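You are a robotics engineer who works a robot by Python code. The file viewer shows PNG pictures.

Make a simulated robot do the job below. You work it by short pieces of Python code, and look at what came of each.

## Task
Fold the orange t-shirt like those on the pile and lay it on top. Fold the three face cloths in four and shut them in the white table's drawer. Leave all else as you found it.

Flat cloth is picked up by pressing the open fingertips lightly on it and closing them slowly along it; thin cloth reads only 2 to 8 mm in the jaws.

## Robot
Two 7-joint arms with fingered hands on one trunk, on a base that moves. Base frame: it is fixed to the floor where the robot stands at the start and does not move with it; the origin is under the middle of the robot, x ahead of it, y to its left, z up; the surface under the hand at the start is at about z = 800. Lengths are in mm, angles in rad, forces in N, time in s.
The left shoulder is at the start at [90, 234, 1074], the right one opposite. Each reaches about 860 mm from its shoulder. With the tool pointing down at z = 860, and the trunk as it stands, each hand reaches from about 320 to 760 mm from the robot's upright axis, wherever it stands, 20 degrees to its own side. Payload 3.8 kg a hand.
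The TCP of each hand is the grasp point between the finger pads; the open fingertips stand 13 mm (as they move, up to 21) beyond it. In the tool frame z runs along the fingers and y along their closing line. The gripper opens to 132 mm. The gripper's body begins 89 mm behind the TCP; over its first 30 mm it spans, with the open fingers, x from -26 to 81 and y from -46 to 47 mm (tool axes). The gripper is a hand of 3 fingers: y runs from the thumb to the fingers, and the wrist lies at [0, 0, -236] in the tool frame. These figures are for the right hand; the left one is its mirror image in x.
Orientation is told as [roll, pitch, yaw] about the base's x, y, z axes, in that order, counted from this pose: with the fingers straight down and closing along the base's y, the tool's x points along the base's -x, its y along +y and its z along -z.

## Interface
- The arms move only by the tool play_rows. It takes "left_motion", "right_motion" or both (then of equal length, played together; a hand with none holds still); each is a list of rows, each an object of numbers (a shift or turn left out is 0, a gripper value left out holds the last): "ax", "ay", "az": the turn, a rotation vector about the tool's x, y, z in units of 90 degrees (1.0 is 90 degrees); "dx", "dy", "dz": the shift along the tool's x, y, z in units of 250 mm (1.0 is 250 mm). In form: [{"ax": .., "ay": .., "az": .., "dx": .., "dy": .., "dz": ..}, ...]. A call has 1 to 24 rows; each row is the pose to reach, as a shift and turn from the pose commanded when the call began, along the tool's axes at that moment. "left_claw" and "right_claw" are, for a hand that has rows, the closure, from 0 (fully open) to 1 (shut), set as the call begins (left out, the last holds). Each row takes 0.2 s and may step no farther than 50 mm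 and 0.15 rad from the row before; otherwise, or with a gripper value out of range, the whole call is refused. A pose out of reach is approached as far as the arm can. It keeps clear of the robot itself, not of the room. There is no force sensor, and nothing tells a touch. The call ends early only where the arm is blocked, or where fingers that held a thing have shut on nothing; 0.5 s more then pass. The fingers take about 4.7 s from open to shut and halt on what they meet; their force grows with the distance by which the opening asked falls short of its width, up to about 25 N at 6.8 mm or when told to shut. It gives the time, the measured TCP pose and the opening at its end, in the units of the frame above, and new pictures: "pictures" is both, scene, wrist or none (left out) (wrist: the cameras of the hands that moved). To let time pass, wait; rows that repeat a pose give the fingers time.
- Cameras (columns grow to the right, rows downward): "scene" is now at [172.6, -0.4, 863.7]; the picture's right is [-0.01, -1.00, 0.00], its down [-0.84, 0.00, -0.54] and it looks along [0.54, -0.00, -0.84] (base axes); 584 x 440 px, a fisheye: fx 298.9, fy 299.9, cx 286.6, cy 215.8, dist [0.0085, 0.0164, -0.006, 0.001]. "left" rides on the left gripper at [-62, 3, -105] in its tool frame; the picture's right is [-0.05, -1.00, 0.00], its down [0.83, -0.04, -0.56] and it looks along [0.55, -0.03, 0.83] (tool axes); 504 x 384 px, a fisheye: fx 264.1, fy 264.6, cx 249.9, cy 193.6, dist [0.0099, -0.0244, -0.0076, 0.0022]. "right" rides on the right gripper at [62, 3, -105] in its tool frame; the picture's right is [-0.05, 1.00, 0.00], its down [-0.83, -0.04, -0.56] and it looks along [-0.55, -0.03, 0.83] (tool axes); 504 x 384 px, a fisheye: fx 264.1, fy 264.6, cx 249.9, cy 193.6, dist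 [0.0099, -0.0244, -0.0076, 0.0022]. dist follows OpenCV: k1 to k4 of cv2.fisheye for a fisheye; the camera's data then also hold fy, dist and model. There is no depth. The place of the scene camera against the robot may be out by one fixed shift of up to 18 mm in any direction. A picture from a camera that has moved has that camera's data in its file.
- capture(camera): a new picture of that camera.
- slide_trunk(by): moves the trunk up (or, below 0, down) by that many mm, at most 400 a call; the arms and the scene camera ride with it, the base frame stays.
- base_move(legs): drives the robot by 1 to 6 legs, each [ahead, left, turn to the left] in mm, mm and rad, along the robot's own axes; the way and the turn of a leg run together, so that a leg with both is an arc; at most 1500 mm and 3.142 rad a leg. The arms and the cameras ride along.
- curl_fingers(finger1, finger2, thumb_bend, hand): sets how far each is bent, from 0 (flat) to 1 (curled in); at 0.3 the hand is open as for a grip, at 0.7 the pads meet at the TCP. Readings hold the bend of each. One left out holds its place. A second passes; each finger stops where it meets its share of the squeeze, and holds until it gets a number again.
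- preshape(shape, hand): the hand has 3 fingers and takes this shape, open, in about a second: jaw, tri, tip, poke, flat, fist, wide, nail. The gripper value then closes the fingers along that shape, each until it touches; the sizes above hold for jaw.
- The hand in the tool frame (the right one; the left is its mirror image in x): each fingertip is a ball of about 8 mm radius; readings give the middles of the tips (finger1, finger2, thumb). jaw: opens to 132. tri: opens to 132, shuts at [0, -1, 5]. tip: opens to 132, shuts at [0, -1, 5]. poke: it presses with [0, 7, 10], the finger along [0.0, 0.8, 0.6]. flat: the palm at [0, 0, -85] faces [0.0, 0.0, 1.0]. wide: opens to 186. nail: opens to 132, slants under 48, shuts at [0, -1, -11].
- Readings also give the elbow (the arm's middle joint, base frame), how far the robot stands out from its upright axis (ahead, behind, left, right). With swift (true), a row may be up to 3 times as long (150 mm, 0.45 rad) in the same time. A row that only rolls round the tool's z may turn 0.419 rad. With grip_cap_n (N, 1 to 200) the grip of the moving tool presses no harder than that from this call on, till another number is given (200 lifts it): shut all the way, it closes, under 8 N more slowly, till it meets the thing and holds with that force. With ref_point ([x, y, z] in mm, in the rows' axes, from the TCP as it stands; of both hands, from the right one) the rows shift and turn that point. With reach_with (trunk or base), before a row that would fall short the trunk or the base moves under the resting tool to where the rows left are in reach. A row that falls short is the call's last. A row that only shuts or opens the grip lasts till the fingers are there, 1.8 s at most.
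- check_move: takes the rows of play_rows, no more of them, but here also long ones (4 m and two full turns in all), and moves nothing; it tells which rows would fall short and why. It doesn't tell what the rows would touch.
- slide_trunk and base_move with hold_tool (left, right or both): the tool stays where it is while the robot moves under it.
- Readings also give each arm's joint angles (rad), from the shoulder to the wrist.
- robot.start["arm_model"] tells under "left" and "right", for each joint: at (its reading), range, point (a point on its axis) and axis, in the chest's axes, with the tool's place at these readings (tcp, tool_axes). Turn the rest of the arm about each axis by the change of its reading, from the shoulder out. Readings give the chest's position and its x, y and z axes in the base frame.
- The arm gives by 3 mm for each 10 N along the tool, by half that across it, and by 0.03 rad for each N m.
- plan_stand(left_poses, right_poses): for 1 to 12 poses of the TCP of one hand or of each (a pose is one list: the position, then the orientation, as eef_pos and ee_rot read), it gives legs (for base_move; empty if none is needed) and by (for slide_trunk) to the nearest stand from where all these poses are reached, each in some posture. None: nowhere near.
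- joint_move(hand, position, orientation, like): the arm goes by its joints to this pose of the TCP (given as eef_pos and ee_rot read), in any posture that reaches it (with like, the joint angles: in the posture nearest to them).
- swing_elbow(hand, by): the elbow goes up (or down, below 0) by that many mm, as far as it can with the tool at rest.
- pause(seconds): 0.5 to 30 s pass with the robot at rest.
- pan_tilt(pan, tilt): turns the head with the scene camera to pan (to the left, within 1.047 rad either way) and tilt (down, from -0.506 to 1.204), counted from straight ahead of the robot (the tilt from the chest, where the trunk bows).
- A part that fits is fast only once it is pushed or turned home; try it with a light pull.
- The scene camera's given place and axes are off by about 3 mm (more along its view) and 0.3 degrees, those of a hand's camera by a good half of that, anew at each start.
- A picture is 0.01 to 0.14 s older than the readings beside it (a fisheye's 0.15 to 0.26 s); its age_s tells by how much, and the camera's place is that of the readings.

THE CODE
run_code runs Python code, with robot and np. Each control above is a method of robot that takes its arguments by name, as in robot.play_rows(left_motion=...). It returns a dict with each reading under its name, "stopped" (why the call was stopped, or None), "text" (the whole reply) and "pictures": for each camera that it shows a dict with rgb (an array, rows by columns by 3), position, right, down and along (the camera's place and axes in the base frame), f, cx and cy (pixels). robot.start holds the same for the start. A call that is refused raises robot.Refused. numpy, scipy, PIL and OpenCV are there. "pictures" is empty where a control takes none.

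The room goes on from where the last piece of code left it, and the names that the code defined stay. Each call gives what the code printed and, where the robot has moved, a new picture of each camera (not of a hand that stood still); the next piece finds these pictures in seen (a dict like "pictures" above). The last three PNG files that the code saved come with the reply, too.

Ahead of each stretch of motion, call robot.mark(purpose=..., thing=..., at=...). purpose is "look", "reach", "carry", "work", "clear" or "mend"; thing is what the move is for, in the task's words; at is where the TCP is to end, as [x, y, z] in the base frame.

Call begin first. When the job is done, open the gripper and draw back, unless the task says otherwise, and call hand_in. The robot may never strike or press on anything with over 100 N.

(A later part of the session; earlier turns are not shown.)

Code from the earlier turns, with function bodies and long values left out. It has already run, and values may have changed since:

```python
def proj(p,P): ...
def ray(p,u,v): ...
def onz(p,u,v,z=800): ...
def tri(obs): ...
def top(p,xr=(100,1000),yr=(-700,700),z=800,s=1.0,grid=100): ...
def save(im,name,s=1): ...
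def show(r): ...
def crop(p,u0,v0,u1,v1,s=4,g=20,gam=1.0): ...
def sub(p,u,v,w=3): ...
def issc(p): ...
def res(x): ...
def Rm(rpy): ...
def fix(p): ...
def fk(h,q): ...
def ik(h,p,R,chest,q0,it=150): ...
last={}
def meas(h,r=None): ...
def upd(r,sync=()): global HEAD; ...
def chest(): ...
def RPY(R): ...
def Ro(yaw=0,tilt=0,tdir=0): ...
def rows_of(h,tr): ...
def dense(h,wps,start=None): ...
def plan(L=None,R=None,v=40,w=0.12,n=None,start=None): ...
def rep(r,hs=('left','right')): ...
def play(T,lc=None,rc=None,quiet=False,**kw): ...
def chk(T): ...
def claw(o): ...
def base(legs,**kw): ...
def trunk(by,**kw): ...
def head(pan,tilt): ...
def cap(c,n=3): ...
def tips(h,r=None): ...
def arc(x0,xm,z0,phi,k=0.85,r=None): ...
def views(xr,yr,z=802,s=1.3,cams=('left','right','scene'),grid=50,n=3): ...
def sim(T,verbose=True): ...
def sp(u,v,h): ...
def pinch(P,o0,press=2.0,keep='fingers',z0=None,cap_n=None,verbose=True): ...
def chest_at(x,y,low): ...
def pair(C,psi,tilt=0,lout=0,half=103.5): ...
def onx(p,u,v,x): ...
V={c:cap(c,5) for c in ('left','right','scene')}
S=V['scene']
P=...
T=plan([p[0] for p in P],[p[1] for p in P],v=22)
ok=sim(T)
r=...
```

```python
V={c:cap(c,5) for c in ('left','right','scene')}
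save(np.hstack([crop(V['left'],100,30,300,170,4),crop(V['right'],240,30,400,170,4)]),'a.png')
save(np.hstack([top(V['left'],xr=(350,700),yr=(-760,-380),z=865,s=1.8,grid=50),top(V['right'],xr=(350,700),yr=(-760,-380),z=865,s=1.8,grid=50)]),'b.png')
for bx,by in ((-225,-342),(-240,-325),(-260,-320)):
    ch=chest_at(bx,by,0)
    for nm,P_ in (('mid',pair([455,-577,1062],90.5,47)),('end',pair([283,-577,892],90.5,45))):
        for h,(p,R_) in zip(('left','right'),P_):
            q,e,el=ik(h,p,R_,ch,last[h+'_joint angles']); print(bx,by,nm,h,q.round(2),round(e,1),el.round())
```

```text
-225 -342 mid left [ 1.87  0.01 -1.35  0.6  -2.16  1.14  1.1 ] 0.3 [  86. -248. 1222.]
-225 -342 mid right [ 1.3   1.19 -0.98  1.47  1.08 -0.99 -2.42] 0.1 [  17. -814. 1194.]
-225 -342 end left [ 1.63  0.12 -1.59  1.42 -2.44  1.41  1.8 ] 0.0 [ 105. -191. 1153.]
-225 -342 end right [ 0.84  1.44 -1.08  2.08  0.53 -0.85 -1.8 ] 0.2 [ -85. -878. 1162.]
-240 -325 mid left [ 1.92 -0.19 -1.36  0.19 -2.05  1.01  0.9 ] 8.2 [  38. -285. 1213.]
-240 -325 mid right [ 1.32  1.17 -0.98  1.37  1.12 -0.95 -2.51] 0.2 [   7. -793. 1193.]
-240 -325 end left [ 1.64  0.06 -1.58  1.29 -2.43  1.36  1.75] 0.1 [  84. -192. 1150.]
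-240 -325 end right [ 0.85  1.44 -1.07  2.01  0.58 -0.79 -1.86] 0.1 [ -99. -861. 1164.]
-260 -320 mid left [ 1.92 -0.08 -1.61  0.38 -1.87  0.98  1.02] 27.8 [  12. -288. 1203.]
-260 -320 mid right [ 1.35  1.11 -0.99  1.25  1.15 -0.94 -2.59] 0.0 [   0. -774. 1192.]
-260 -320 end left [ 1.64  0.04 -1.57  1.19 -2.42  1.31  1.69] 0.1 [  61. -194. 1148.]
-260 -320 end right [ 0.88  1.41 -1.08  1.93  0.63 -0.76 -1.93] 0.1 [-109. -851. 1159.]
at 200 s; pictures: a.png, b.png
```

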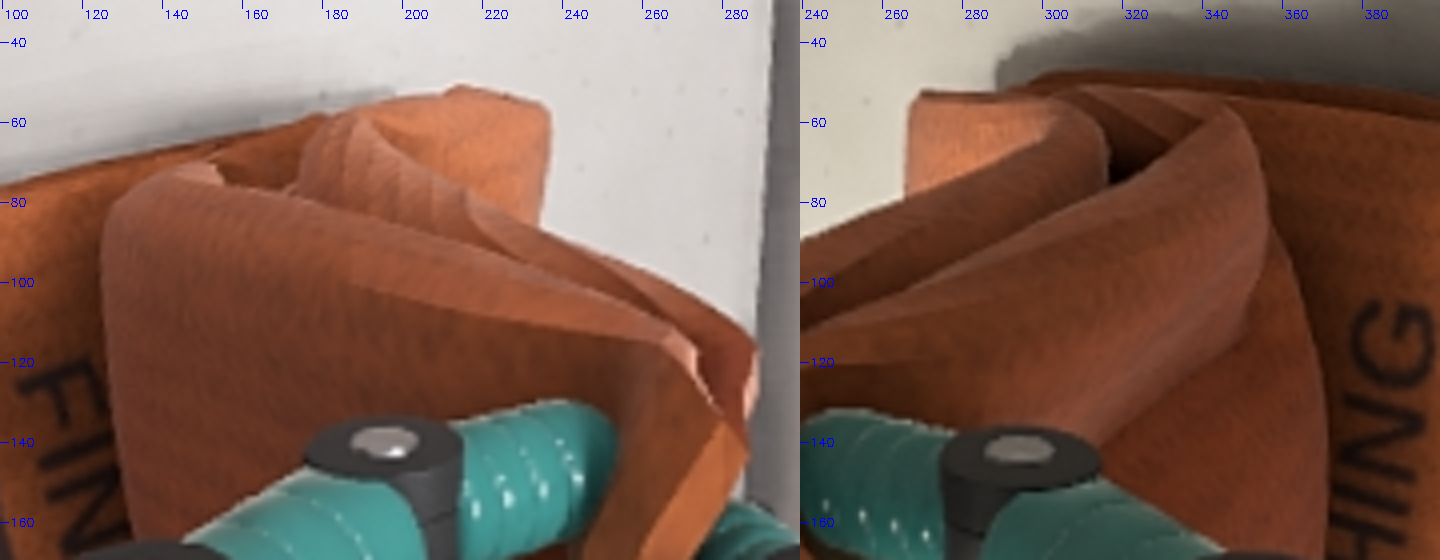

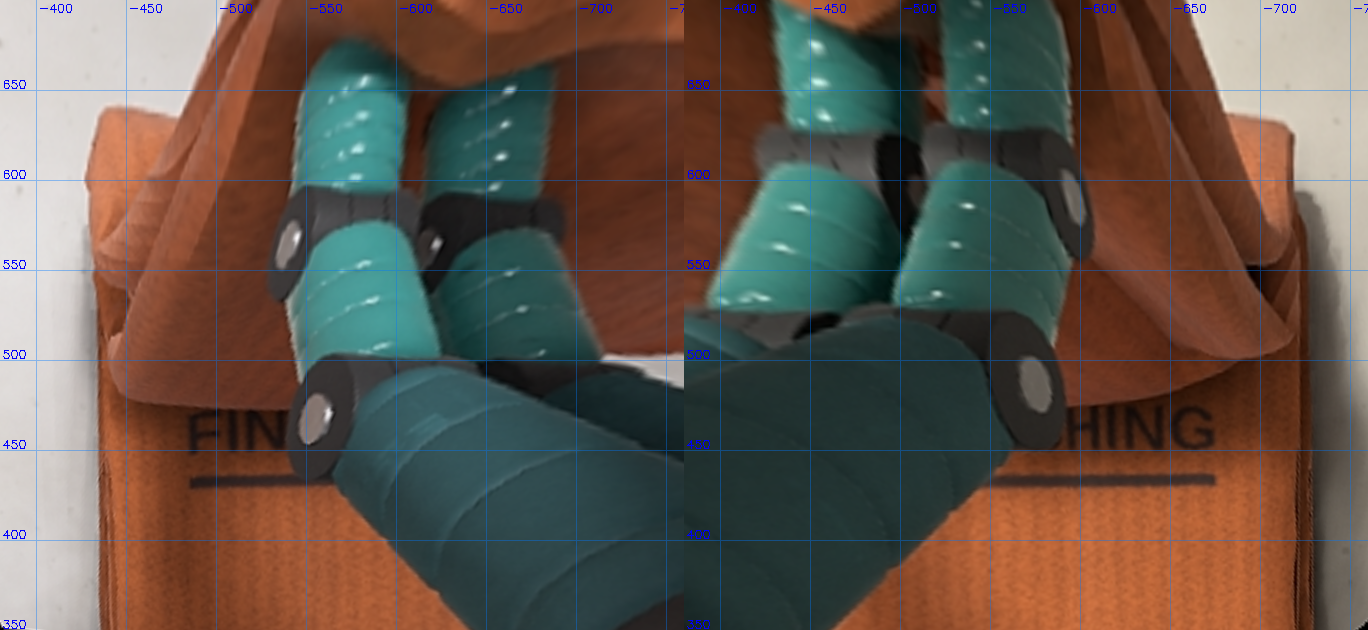

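```python
r=base([[-183,5,0]],hold_tool='both'); rep(r)
P=[pair([385,-577,990],90.5,46),pair([330,-577,932],90.5,45),pair([294,-577,897],90.5,45)]
T=plan([p[0] for p in P],[p[1] for p in P],v=22); ok=sim(T); chk(T)
if ok:
    r=play(T); print(r['stands out'])
    V={c:cap(c,4) for c in ('left','right','scene')}
    save(np.hstack([top(V['left'],xr=(200,700),yr=(-760,-380),z=880,s=1.8,grid=50),top(V['right'],xr=(200,700),yr=(-760,-380),z=880,s=1.8,grid=50)]),'a.png')
    save(top(V['scene'],xr=(200,700),yr=(-760,-380),z=880,s=1.8,grid=50),'b.png')
```

```text
stopped:None | time:204.3 | left_eef_pos:[455.4, -473.4, 1061.9] | left_ee_rot:[-0.822, -0.033, 1.552] | left_opening:1.7 | right_eef_pos:[456.9, -680.1, 1062.0] | right_ee_rot:[-0.824, -0.037, 1.548] | right_opening:0.0 | robot x, y, heading:[-228.5, -334.3, -0.001] | chest position:[-247.0, -336.4, 1183.3] | trunk travel left (down, up):[-481.0, 0.0]
t=204.3 stopped=None
 left: [ 455.4 -473.4 1061.9] err [0. 0. 0.] roterr [0. 0. 0.] open 1.7 q [ 1.87 -0.03 -1.34  0.52 -2.16  1.12  1.06] elbow [80.0, -255.0, 1220.0]
 right: [ 456.9 -680.1 1062. ] err [0. 0. 0.] roterr [0. 0. 0.] open 0.0 q [ 1.31  1.18 -0.98  1.46  1.08 -0.98 -2.43] elbow [15.0, -811.0, 1194.1]
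left err 0.3 margins [1.1  0.39 1.01 0.54 0.42 0.62 1.25] q4 0.57 1.37 elbow z 1150
right err 0.2 margins [1.67 1.15 1.56 0.47 1.79 1.03 0.59] q4 1.48 2.04 elbow z 1154
every row is in reach
left fingertips at the last pose, as now bent (base frame): [[293.0, -461.0, 889.0], [292.0, -485.0, 889.0], [306.0, -473.0, 904.0]]
right fingertips at the last pose, as now bent (base frame): [[297.0, -693.0, 892.0], [296.0, -668.0, 891.0], [306.0, -681.0, 903.0]]
t=207.6 stopped=None
 left: [ 293.1 -473.1  897. ] err [0.003 0.404 0.   ] roterr [-0.  -0.  -0.2] open 1.4 q [ 1.62  0.12 -1.55  1.38 -2.45  1.4   1.75] elbow [103.1, -188.0, 1149.1]
 right: [ 295.3 -680.6  896.8] err [ 0.397 -0.104 -0.2  ] roterr [0.1 0.1 0.1] open 0.0 q [ 0.81  1.41 -1.    2.04  0.59 -0.85 -1.89] elbow [-84.1, -873.0, 1153.1]
[550.0, 280.0, 310.0, 610.0]
at 208 s; pictures: scene, right, left, a.png, b.png
```

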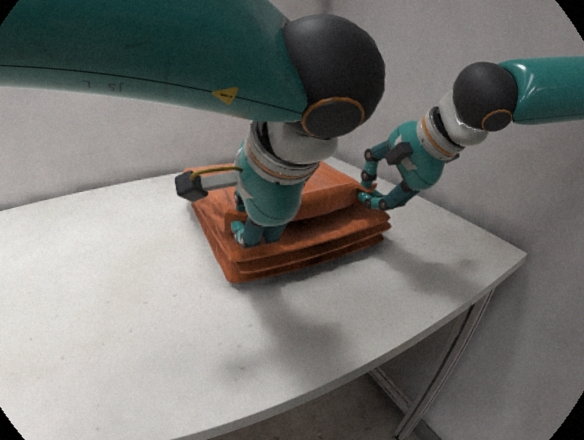

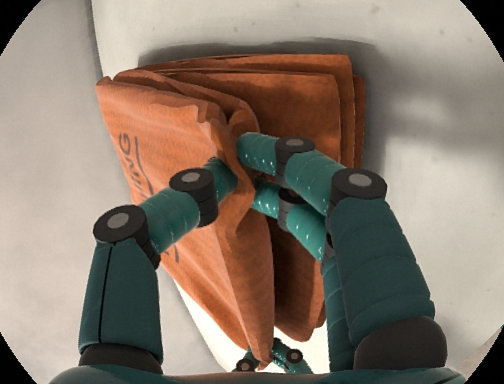

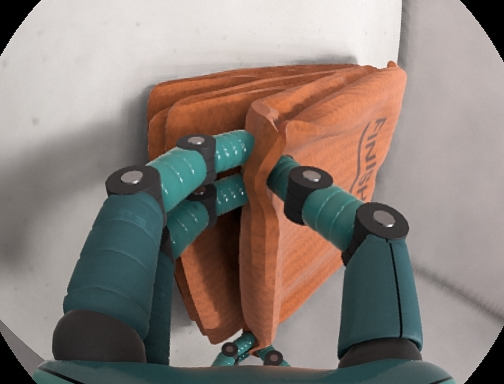

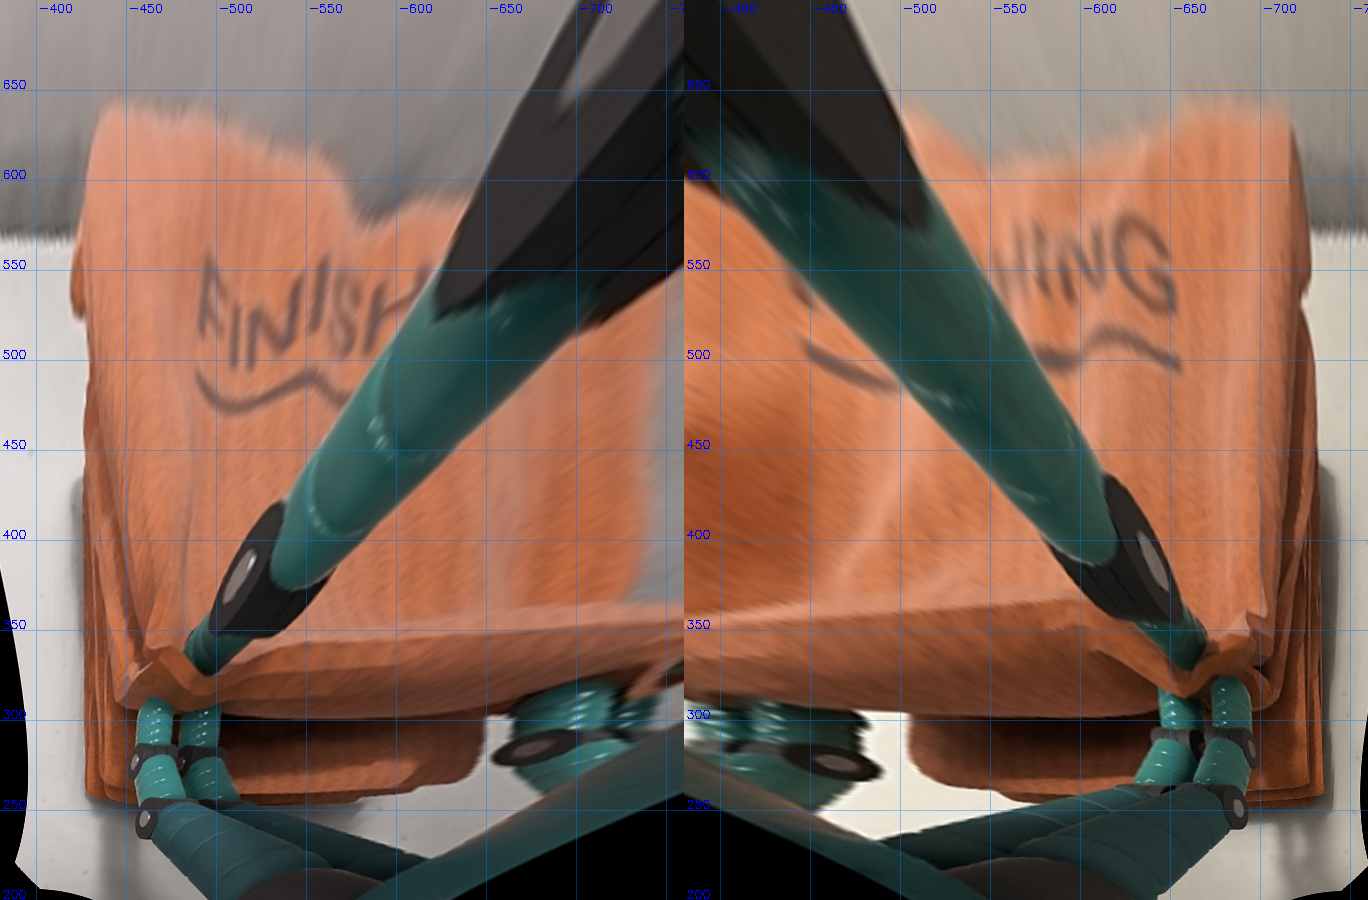

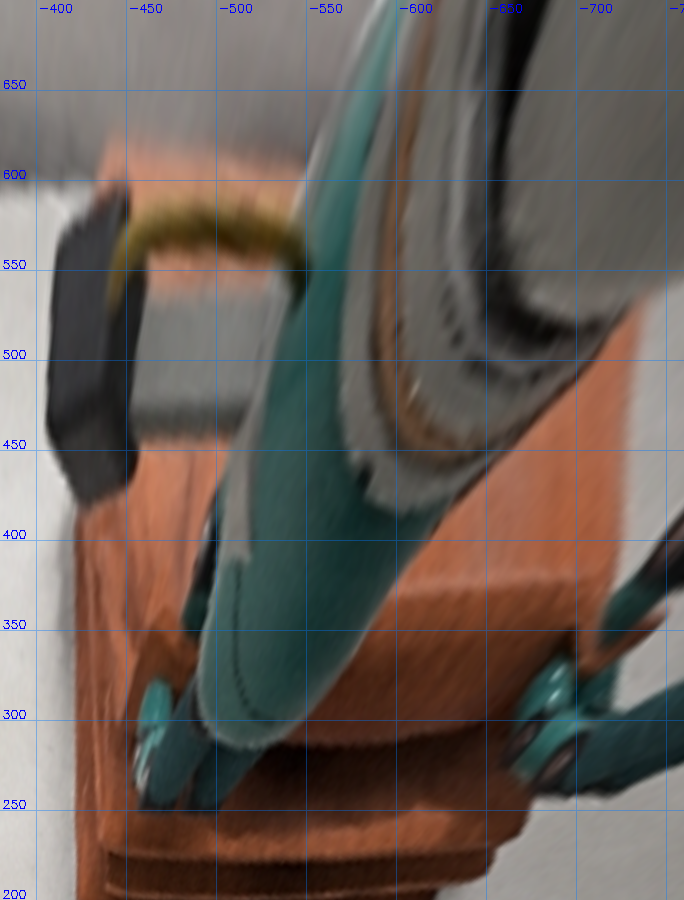

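```python
P=[pair([270,-577,889],90.5,45)]
T=plan([p[0] for p in P],[p[1] for p in P],n=4); ok=sim(T); r=play(T)
robot.mark(purpose='clear',thing='folded orange t-shirt',at=[250,-470,960])
P1=[pair([264,-577,888],90.5,45)]; T1=plan([p[0] for p in P1],[p[1] for p in P1],n=7)
P2=[pair([242,-577,897],90.5,40),pair([232,-570,930],90.5,25),pair([250,-545,985],90.5,8)]
T2=plan([p[0] for p in P2],[p[1] for p in P2],v=25,start={h:T1[h][-1] for h in T1})
T={h:T1[h]+T2[h] for h in T1}; ok=sim(T)
for i in (6,9,12): print(ik('right',*T['right'][min(i,len(T['right'])-1)],chest(),last['right_joint angles'])[2])
if ok:
    r=play(T,lc=claw(42),rc=claw(42)); print(r['stands out'])
    V={c:cap(c,4) for c in ('left','right','scene')}
    save(np.hstack([top(V['left'],xr=(200,700),yr=(-760,-380),z=880,s=1.8,grid=50),top(V['right'],xr=(200,700),yr=(-760,-380),z=880,s=1.8,grid=50)]),'a.png')
```

```text
left err 0.1 margins [1.35 0.51 1.   1.07 0.39 0.56 1.19] q4 1.38 1.44 elbow z 1144
right err 0.2 margins [1.9  1.12 1.57 0.4  2.29 1.15 1.13] q4 2.05 2.11 elbow z 1154
t=208.8 stopped=None
 left: [ 269.8 -473.   889. ] err [0.703 0.504 0.   ] roterr [-0.2 -0.  -0.2] open 1.4 q [ 1.6   0.11 -1.57  1.45 -2.48  1.44  1.81] elbow [103.1, -188.0, 1143.0]
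 right: [ 271.  -680.6  888.6] err [ 0.097 -0.104 -0.4  ] roterr [0.1 0.1 0.1] open 0.0 q [ 0.75  1.45 -0.99  2.11  0.52 -0.86 -1.82] elbow [-98.1, -879.0, 1155.0]
left err 0.2 margins [1.27 0.51 1.   1.   0.38 0.39 1.18] q4 1.22 1.51 elbow z 1142
right err 0.2 margins [1.69 1.03 1.54 0.33 1.34 0.5  0.67] q4 1.8 2.19 elbow z 1155
[-101.501 -880.379 1156.662]
[-100.461 -881.397 1190.054]
[ -42.1   -853.549 1208.844]
t=213.3 stopped=None
 left: [ 249.  -441.2  984.8] err [-0.097  0.304 -0.2  ] roterr [ 0.2 -0.1 -0.2] open 41.7 q [ 1.7   0.23 -1.18  1.23 -1.76  1.62  1.27] elbow [114.0, -162.1, 1195.1]
 right: [ 250.6 -648.5  985.6] err [-0.303 -0.004  0.6  ] roterr [ 0.1 -0.   0.2] open 44.0 q [ 1.26  1.31 -1.    1.8   1.52 -1.52 -2.33] elbow [-15.1, -835.9, 1205.2]
[540.0, 280.0, 310.0, 570.0]
at 213 s; pictures: scene, right, left, a.png
```

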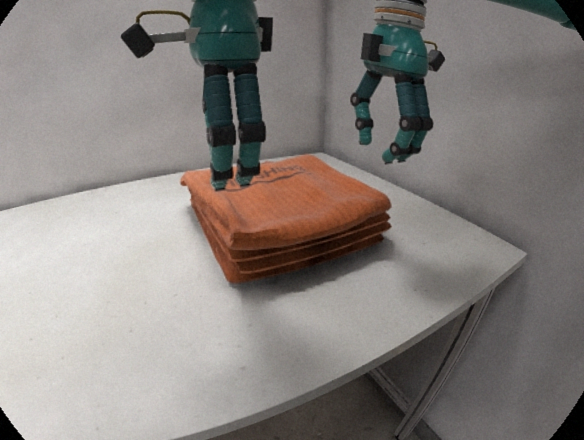

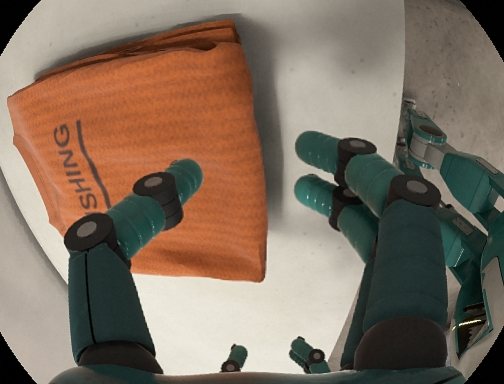

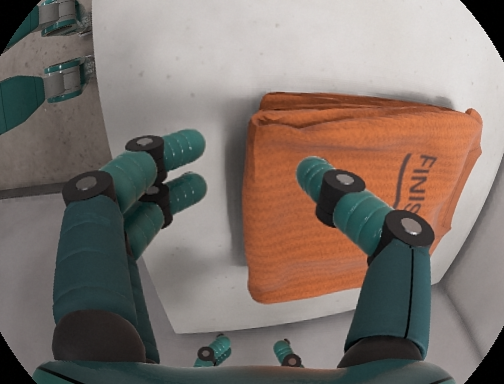

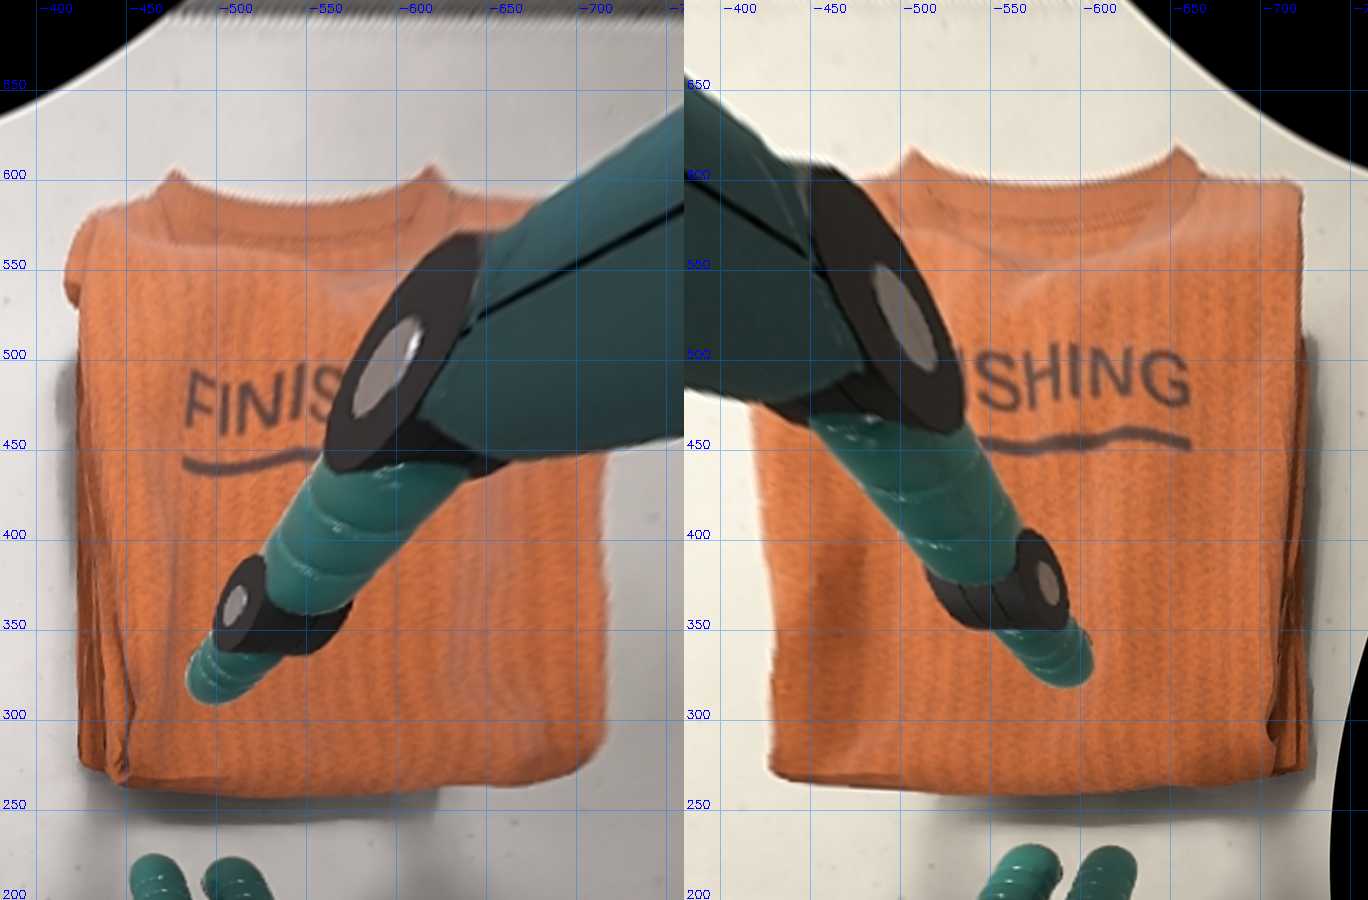

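```python
SHIRT_DONE=V
save(crop(V['scene'],160,130,420,300,5,gam=0.8),'b.png')
robot.mark(purpose='look',thing="the white table's drawer",at=[249,-441,985])
S=head(1.04,0.35); S=cap('scene',5); save(S['rgb'],'a.png',2.2); SA=S
```

```text
at 215 s; pictures: scene, b.png, a.png
```

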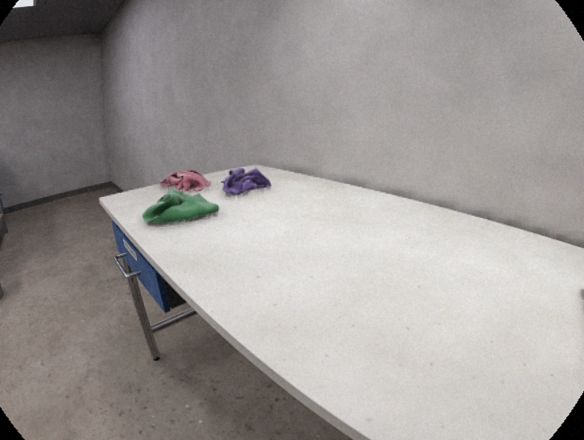

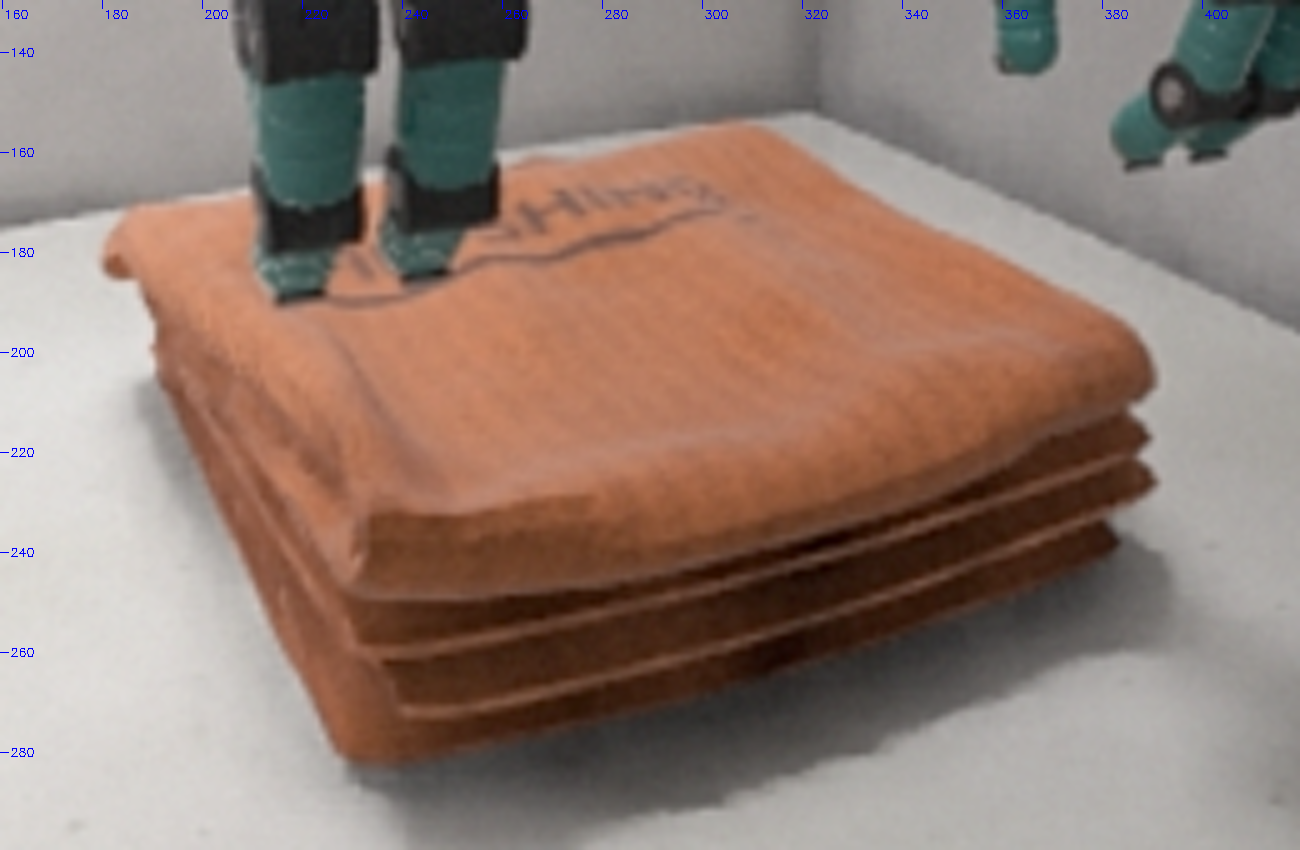

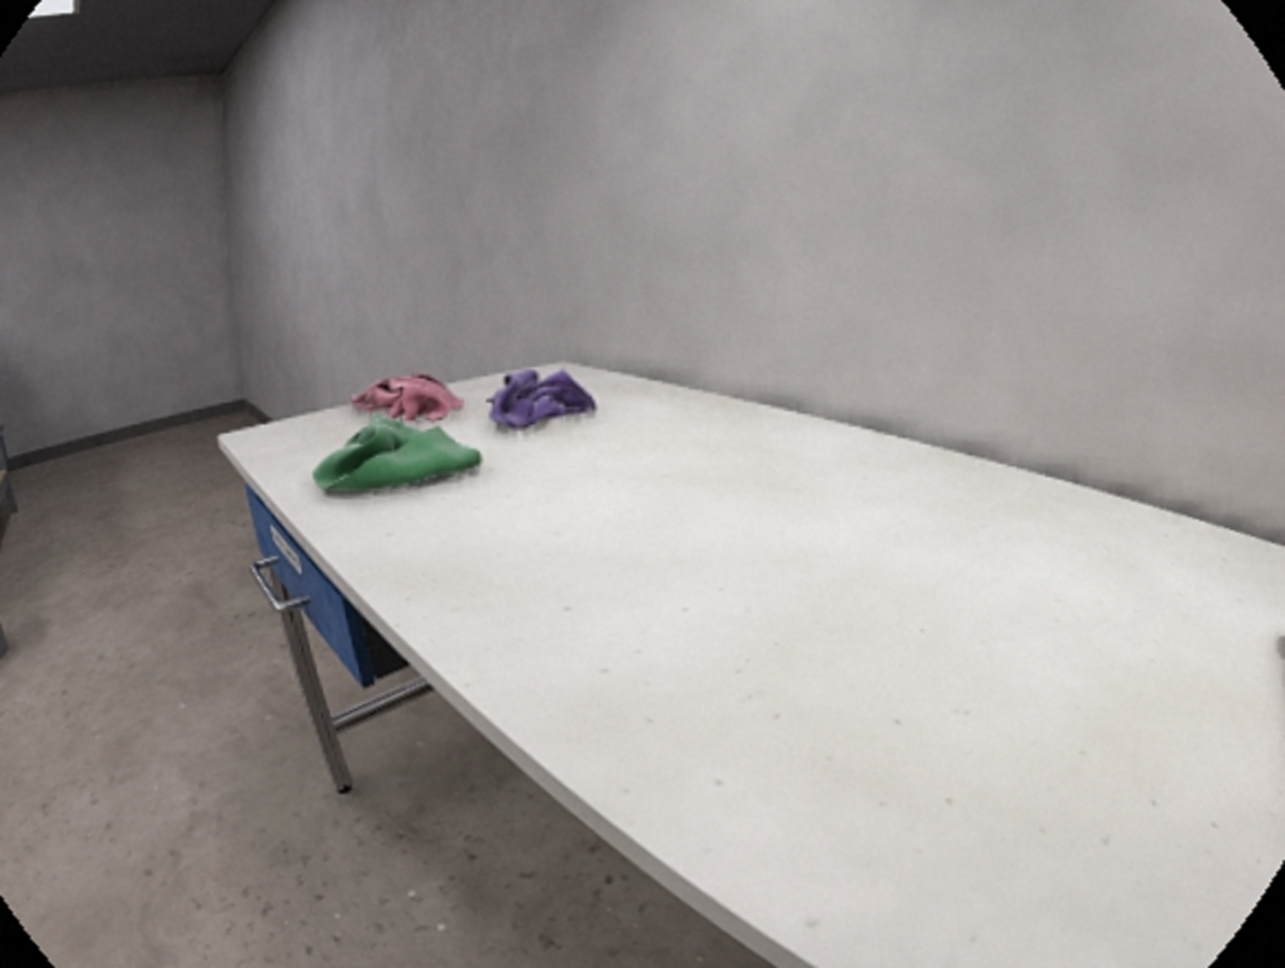

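```python
for x in (105,125): print(x,[onx(SA,*uv,x).round() for uv in ((111.5,221),(166,312),(169,297),(123,238),(137,260))])
print([onx(SA,*uv,60).round() for uv in ((116,258),(126,275))])
robot.mark(purpose='reach',thing='green face cloth',at=[390,540,990])
T=plan(L=[([290,-130,990],Ro(0,0))],R=[([230,-400,1000],Ro(90,0))],w=0.14)
ok=sim(T); r=play(T)
r=base([[90,665,0]]); head(0.35,0.7)
V={c:cap(c,5) for c in ('left','right','scene')}; print(r['stands out'])
```

```text
105 [array([105., 758., 747.]), array([105., 306., 652.]), array([105., 256., 723.]), array([105., 604., 737.]), array([105., 472., 719.])]
125 [array([125., 886., 706.]), array([125., 377., 599.]), array([125., 320., 678.]), array([125., 713., 694.]), array([125., 564., 674.])]
[array([ 60., 536., 713.]), array([ 60., 437., 706.])]
left err 0.1 margins [1.28 0.66 1.39 0.98 1.1  0.35 1.76] q4 1.25 1.53 elbow z 1193
right err 0.2 margins [1.42 1.1  1.47 0.69 1.31 0.29 0.69] q4 1.63 1.82 elbow z 1193
t=218.4 stopped=None
 left: [ 290.6 -129.   990. ] err [0.6 1.  0. ] roterr [-0.   0.3  0.1] open 41.7 q [ 1.47  0.95 -1.12  1.48 -1.57  1.66 -0.74] elbow [70.9, 70.9, 1200.8]
 right: [ 229.9 -400.4 1000.2] err [-0.1 -0.4  0.2] roterr [0.1 0.1 0. ] open 44.0 q [ 1.54  0.7  -1.09  1.62  1.56 -1.72 -1.91] elbow [103.9, -669.0, 1193.0]
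stopped:None | time:225.0 | left_eef_pos:[378.6, 536.9, 990.2] | left_ee_rot:[0.0, 0.005, 0.007] | left_opening:41.7 | right_eef_pos:[319.2, 266.4, 1000.1] | right_ee_rot:[0.002, -0.003, 1.576] | right_opening:44.0 | robot x, y, heading:[-137.3, 327.6, 0.004] | chest position:[-158.0, 327.4, 1183.5] | trunk travel left (down, up):[-482.0, 0.0]
[610.0, 280.0, 480.0, 400.0]
at 226 s; pictures: scene, right, left
```

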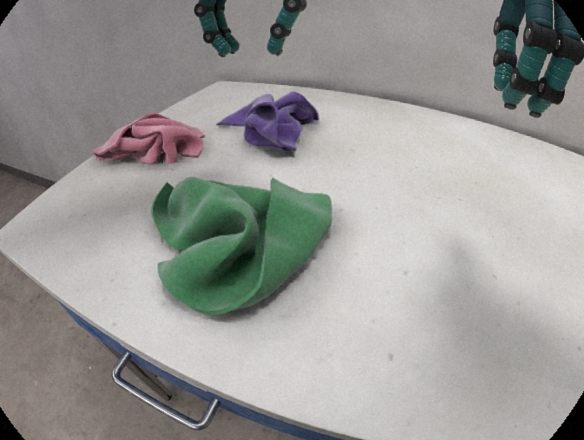

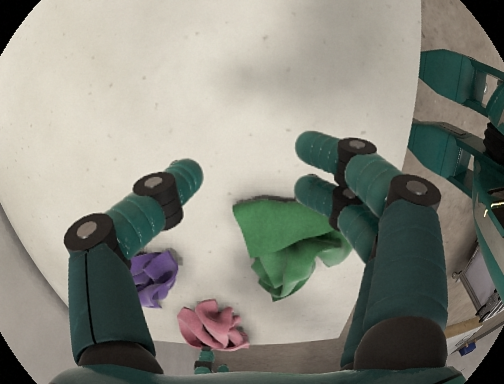

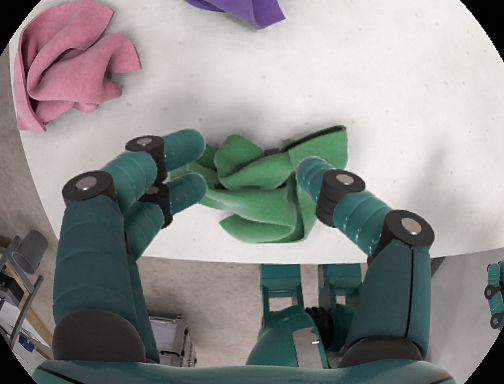

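```python
G=V
save(crop(V['scene'],135,160,345,330,5,gam=0.8),'a.png')
save(np.hstack([crop(V['left'],160,110,360,260,4,gam=0.8),crop(V['right'],215,170,365,320,4,gam=0.8)]),'b.png')
save(crop(V['scene'],80,75,340,175,5,gam=0.8),'c.png')
```

```text
at 226 s; pictures: a.png, b.png, c.png
```

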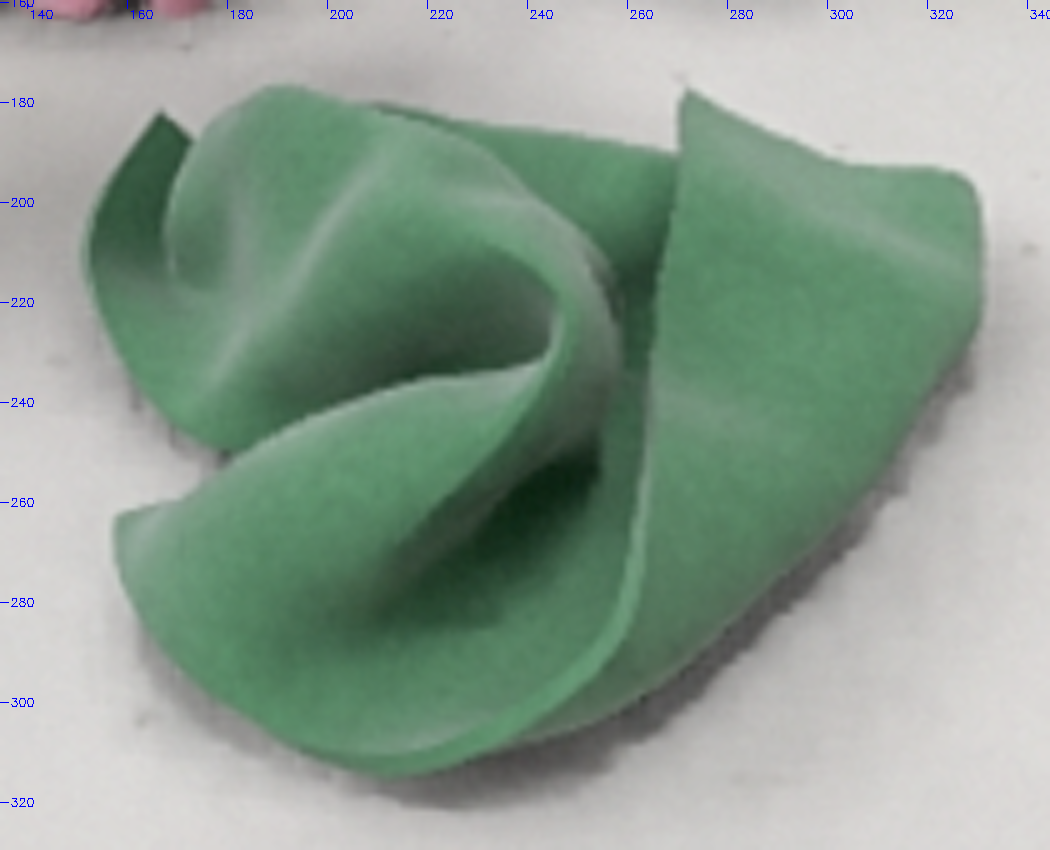

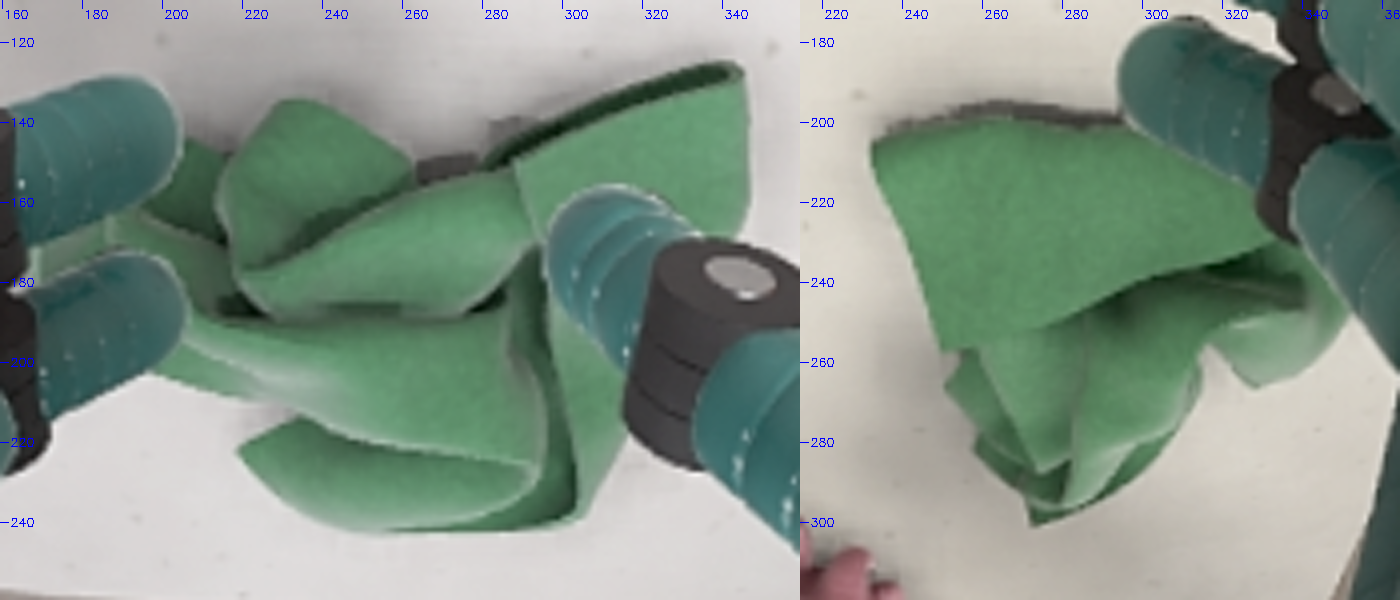

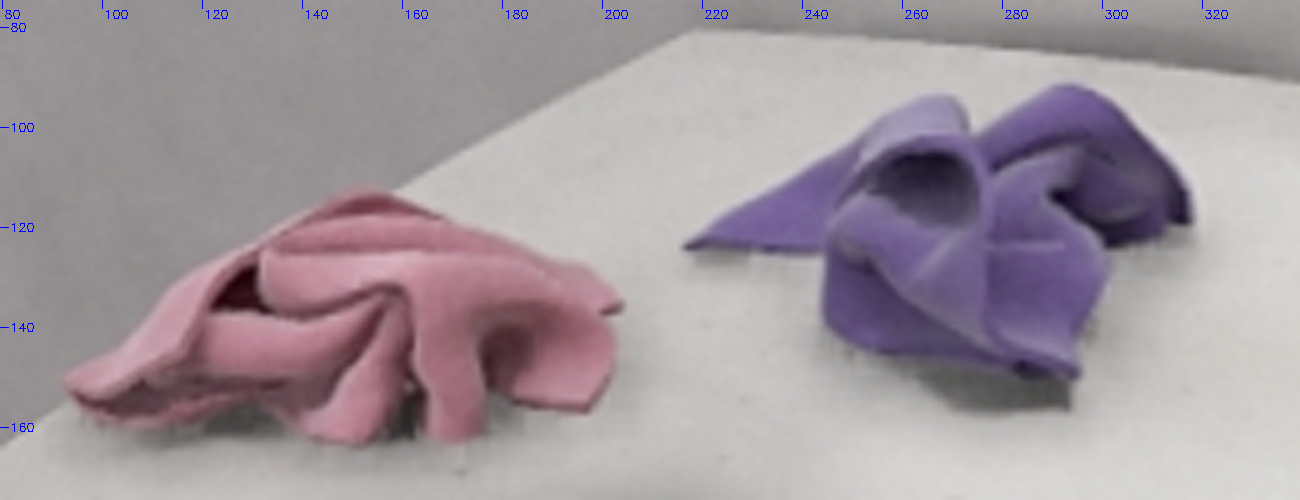

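```python
S,Lc,Rc=G['scene'],G['left'],G['right']
for n,o in dict(A=[(S,272,177),(Lc,287.5,150),(Rc,250.5,256.5)],B=[(S,157.5,263),(Lc,218.5,222),(Rc,328,266)],C=[(S,167,182),(Rc,272,301)],F=[(S,329,196),(Lc,345,128),(Rc,232,206)],
   e1=[(S,262,270),(Rc,312,235)],e2=[(S,245,301),(Lc,302,238)],e3=[(S,185,303),(Lc,255,242)]).items(): print(n,*tri(o))
print('handle',onz(S,114,376,715),onz(S,200,425,715))
print(tri([(S,114,376),(SA,116,258)]),tri([(S,200,425),(SA,126,275)]))
```

```text
A [329.606 492.958 841.74 ] [1.1346933609732315, 1.917640671325571, 0.9434670699978812]
B [191.928 572.347 801.474] [1.147599583034063, 0.6366159860492991, 1.4271968607046013]
C [296.256 632.42  828.192] [1.9172925316434508, 1.9172925316435256]
F [351.718 423.546 813.758] [2.5151471925137403, 2.018646392140687, 3.30206392103476]
e1 [230.936 470.374 808.326] [12.583620059693459, 12.583620059693308]
e2 [177.984 451.889 816.67 ] [3.4552652939174617, 3.4552652939175545]
e3 [158.461 514.293 804.117] [2.580149200275797, 2.5801492002758484]
handle [ 70.507 590.98  715.   ] [ 72.179 471.378 715.   ]
(array([ 72.149, 618.131, 675.69 ]), [0.4862293322414493, 0.4862293322413551]) (array([ 70.765, 482.318, 681.84 ]), [3.4140006753759287, 3.4140006753759238])
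at 226 s; pictures: none, as the robot has not moved
```

```python
def az(a): return np.array([np.cos(np.radians(a)),np.sin(np.radians(a)),0])
def corner_pose(C,out_az,o,depth=29,tilt=15,dz=5,outer='thumb'):
    "inner tips rest on the cloth, depth mm inside the corner C; the outer side stands beyond it, lower by the tilt"
    yaw=out_az+90 if outer=='thumb' else out_az-90
    R_=Ro(yaw,tilt,out_az+180); sg=1 if outer=='thumb' else -1
    F=np.array(C,float)-depth*az(out_az)+[0,0,dz]
    return F-R_@np.array([0,sg*(o/2+8.5),4.7]),R_,F
A=np.array([329.6,493,841.7])
pg,Rg,F=corner_pose(A,45,32,dz=-2)
robot.mark(purpose='reach',thing='green face cloth, a corner',at=pg.round().tolist())
T=plan(L=[(pg+[0,0,48],Rg)],w=0.14); ok=sim(T); print(len(T['left']))
if ok:
    r=play(T,lc=claw(32)); V={c:cap(c,4) for c in ('left','scene')}
    print(proj(V['left'],A)[0]); save(crop(V['left'],130,60,380,260,4,gam=0.8),'a.png')
```

```text
left err 0.2 margins [1.49 1.26 1.42 1.02 1.3  0.33 1.39] q4 1.42 1.49 elbow z 1140
21
t=230.9 stopped=None
 left: [326.9 490.3 886.2] err [0.212 0.212 0.301] roterr [-0.2  0.   0.2] open 32.2 q [ 1.28  0.89 -1.15  1.49 -1.46  1.48  1.61] elbow [152.0, 737.0, 1140.1]
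[274.719 143.698]
at 231 s; pictures: scene, left, a.png
```

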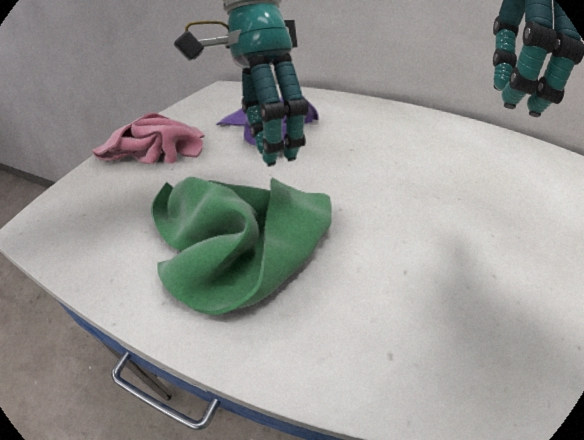

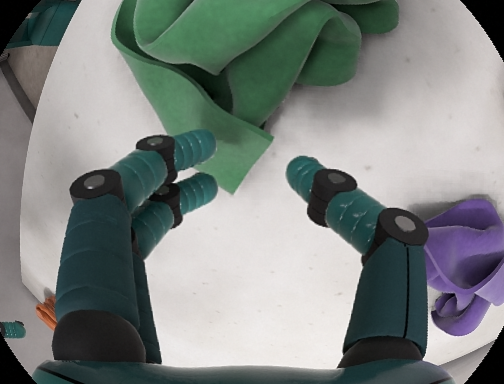

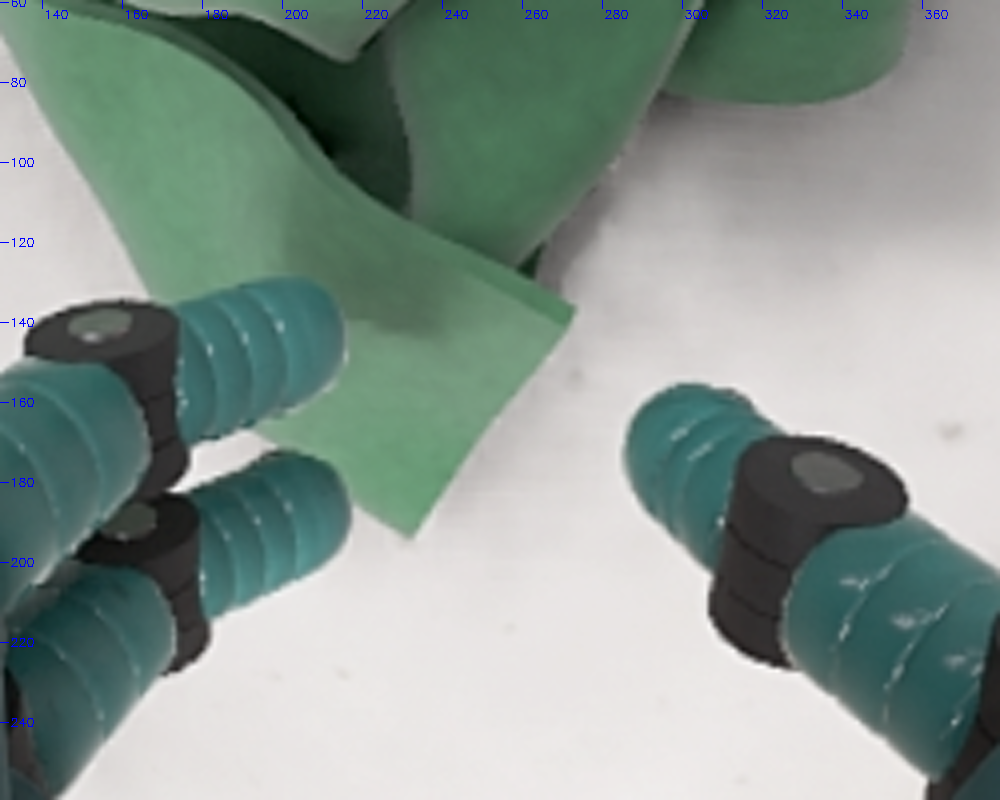

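```python
def scoop(h,C,out_az,o,depth=29,tilt=15,dz=5,outer='thumb',tilt_end=None,rise=4,approach=True):
    pg,Rg,F=corner_pose(C,out_az,o,depth,tilt,dz,outer); sg=1 if outer=='thumb' else -1
    k='L' if h=='left' else 'R'
    if approach: play(plan(v=16,**{k:[(pg,Rg)]}),quiet=True); print('err',meas(h)[0]-pg,tips(h)[:,2])
    n=int(np.ceil(o/5.6))+2; tr=[]; yaw=out_az+90*sg; te=tilt if tilt_end is None else tilt_end
    for i in range(1,n+1):
        oo=max(0,o-5.6*i); f=max(0,(i-n/2)/(n/2)); Rn=Ro(yaw,tilt+(te-tilt)*f,out_az+180)
        tr.append((F+[0,0,rise*f]-Rn@np.array([0,sg*(oo/2+8.5),4.7]),Rn))
    r=play({h:tr},**{('lc' if h=='left' else 'rc'):1}); print(r[h+'_fingertips']); return r
A=tri([(G['scene'],272,177),(G['left'],287.5,150),(V['left'],273,137)])[0]; print(A)
r=scoop('left',A,45,32,dz=-3,tilt_end=8)
```

```text
[327.66  493.437 841.494]
err [ 0.052 -0.325  0.008] [837.987 837.28  825.929]
t=234.4 stopped=None
 left: [313.5 479.6 846.3] err [-0.069  0.254  0.335] roterr [ 0.1 -0.1  0.1] open 0.0 q [ 1.25  0.86 -1.22  1.61 -1.63  1.41  1.76] elbow [150.9, 733.0, 1126.0]
[[-11.9, -0.4, 3.6], [12.3, -5.2, 1.4], [0.1, 1.2, 2.3]]
at 235 s; pictures: scene, left
```

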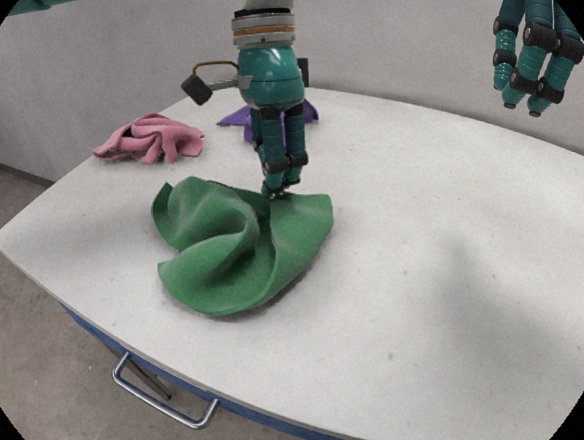

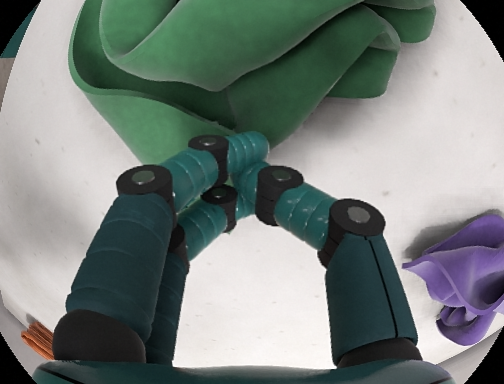

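```python
V={c:cap(c,5) for c in ('left','scene','right')}
save(np.hstack([crop(V['left'],160,90,320,250,4,gam=0.8),crop(V['scene'],220,150,340,257,6,gam=0.8)[:640]]),'a.png'); save(crop(V['right'],210,170,350,310,5,gam=0.8),'b.png')
```

```text
at 235 s; pictures: a.png, b.png
```

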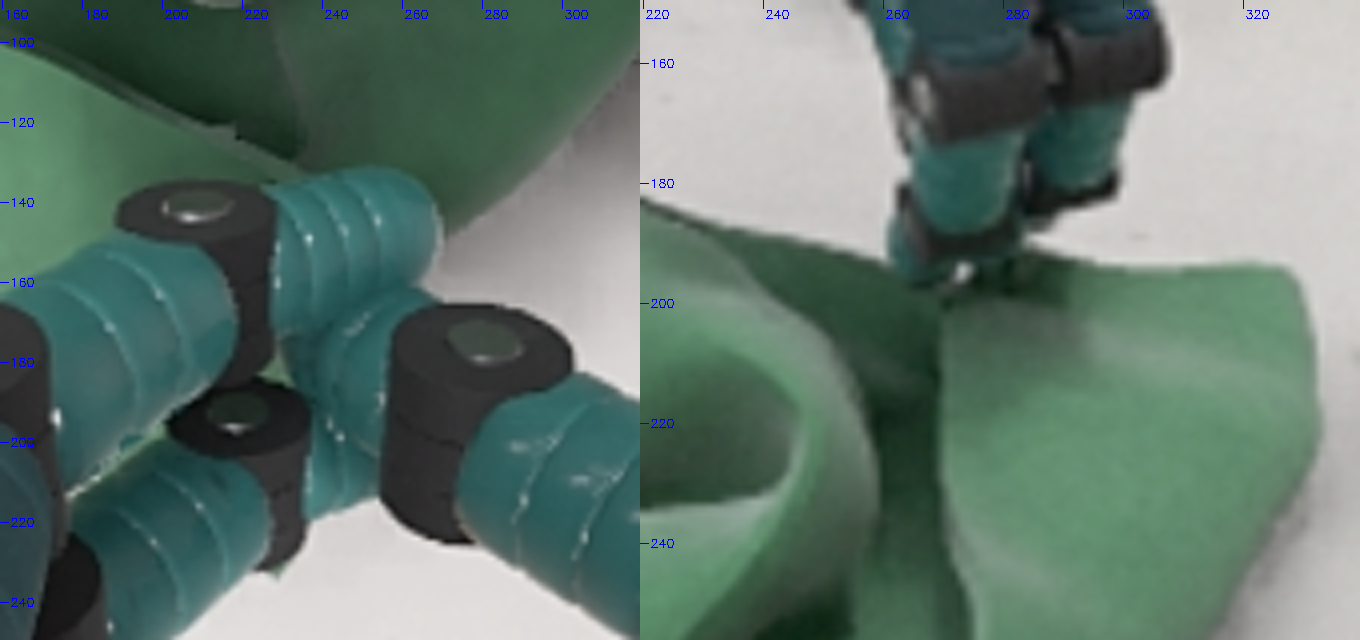

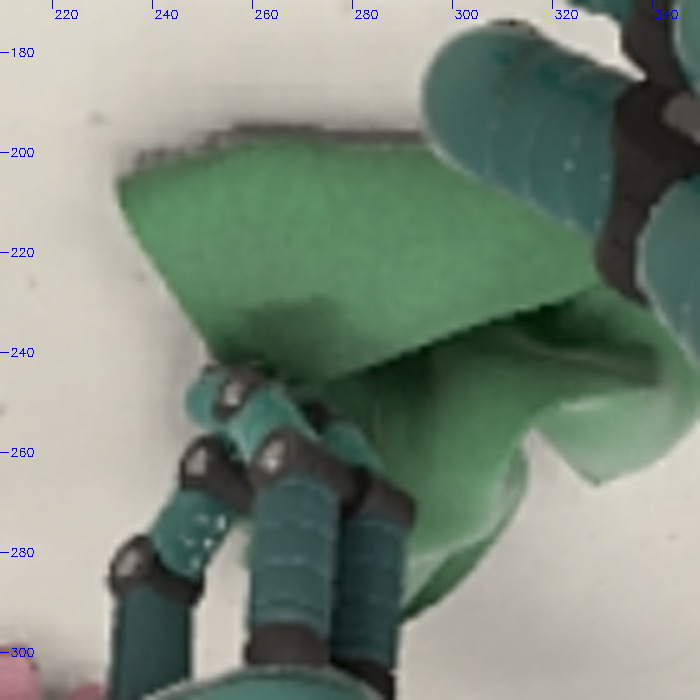

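```python
robot.mark(purpose='mend',thing='green face cloth, a corner',at=[362,512,866])
Rg=Ro(35+90,52,35+180)
T=plan(L=[([322,486,872],Ro(133,14,222)),([365,517,872],Rg)],n=12); ok=sim(T)
if ok:
    r=play(T,lc=claw(36)); V={c:cap(c,4) for c in ('left','scene','right')}
    save(crop(V['left'],80,0,380,260,4,gam=0.8),'a.png'); save(np.hstack([crop(V['scene'],135,150,345,290,4,gam=0.8),crop(V['right'],210,170,350,310,4,gam=0.8)]),'b.png'); print(tips('left'))
```

```text
left err 34.1 margins [1.55 0.76 1.36 0.02 1.26 0.02 1.28] q4 0.05 1.59 elbow z 1111
at 235 s; pictures: none, as the robot has not moved
```

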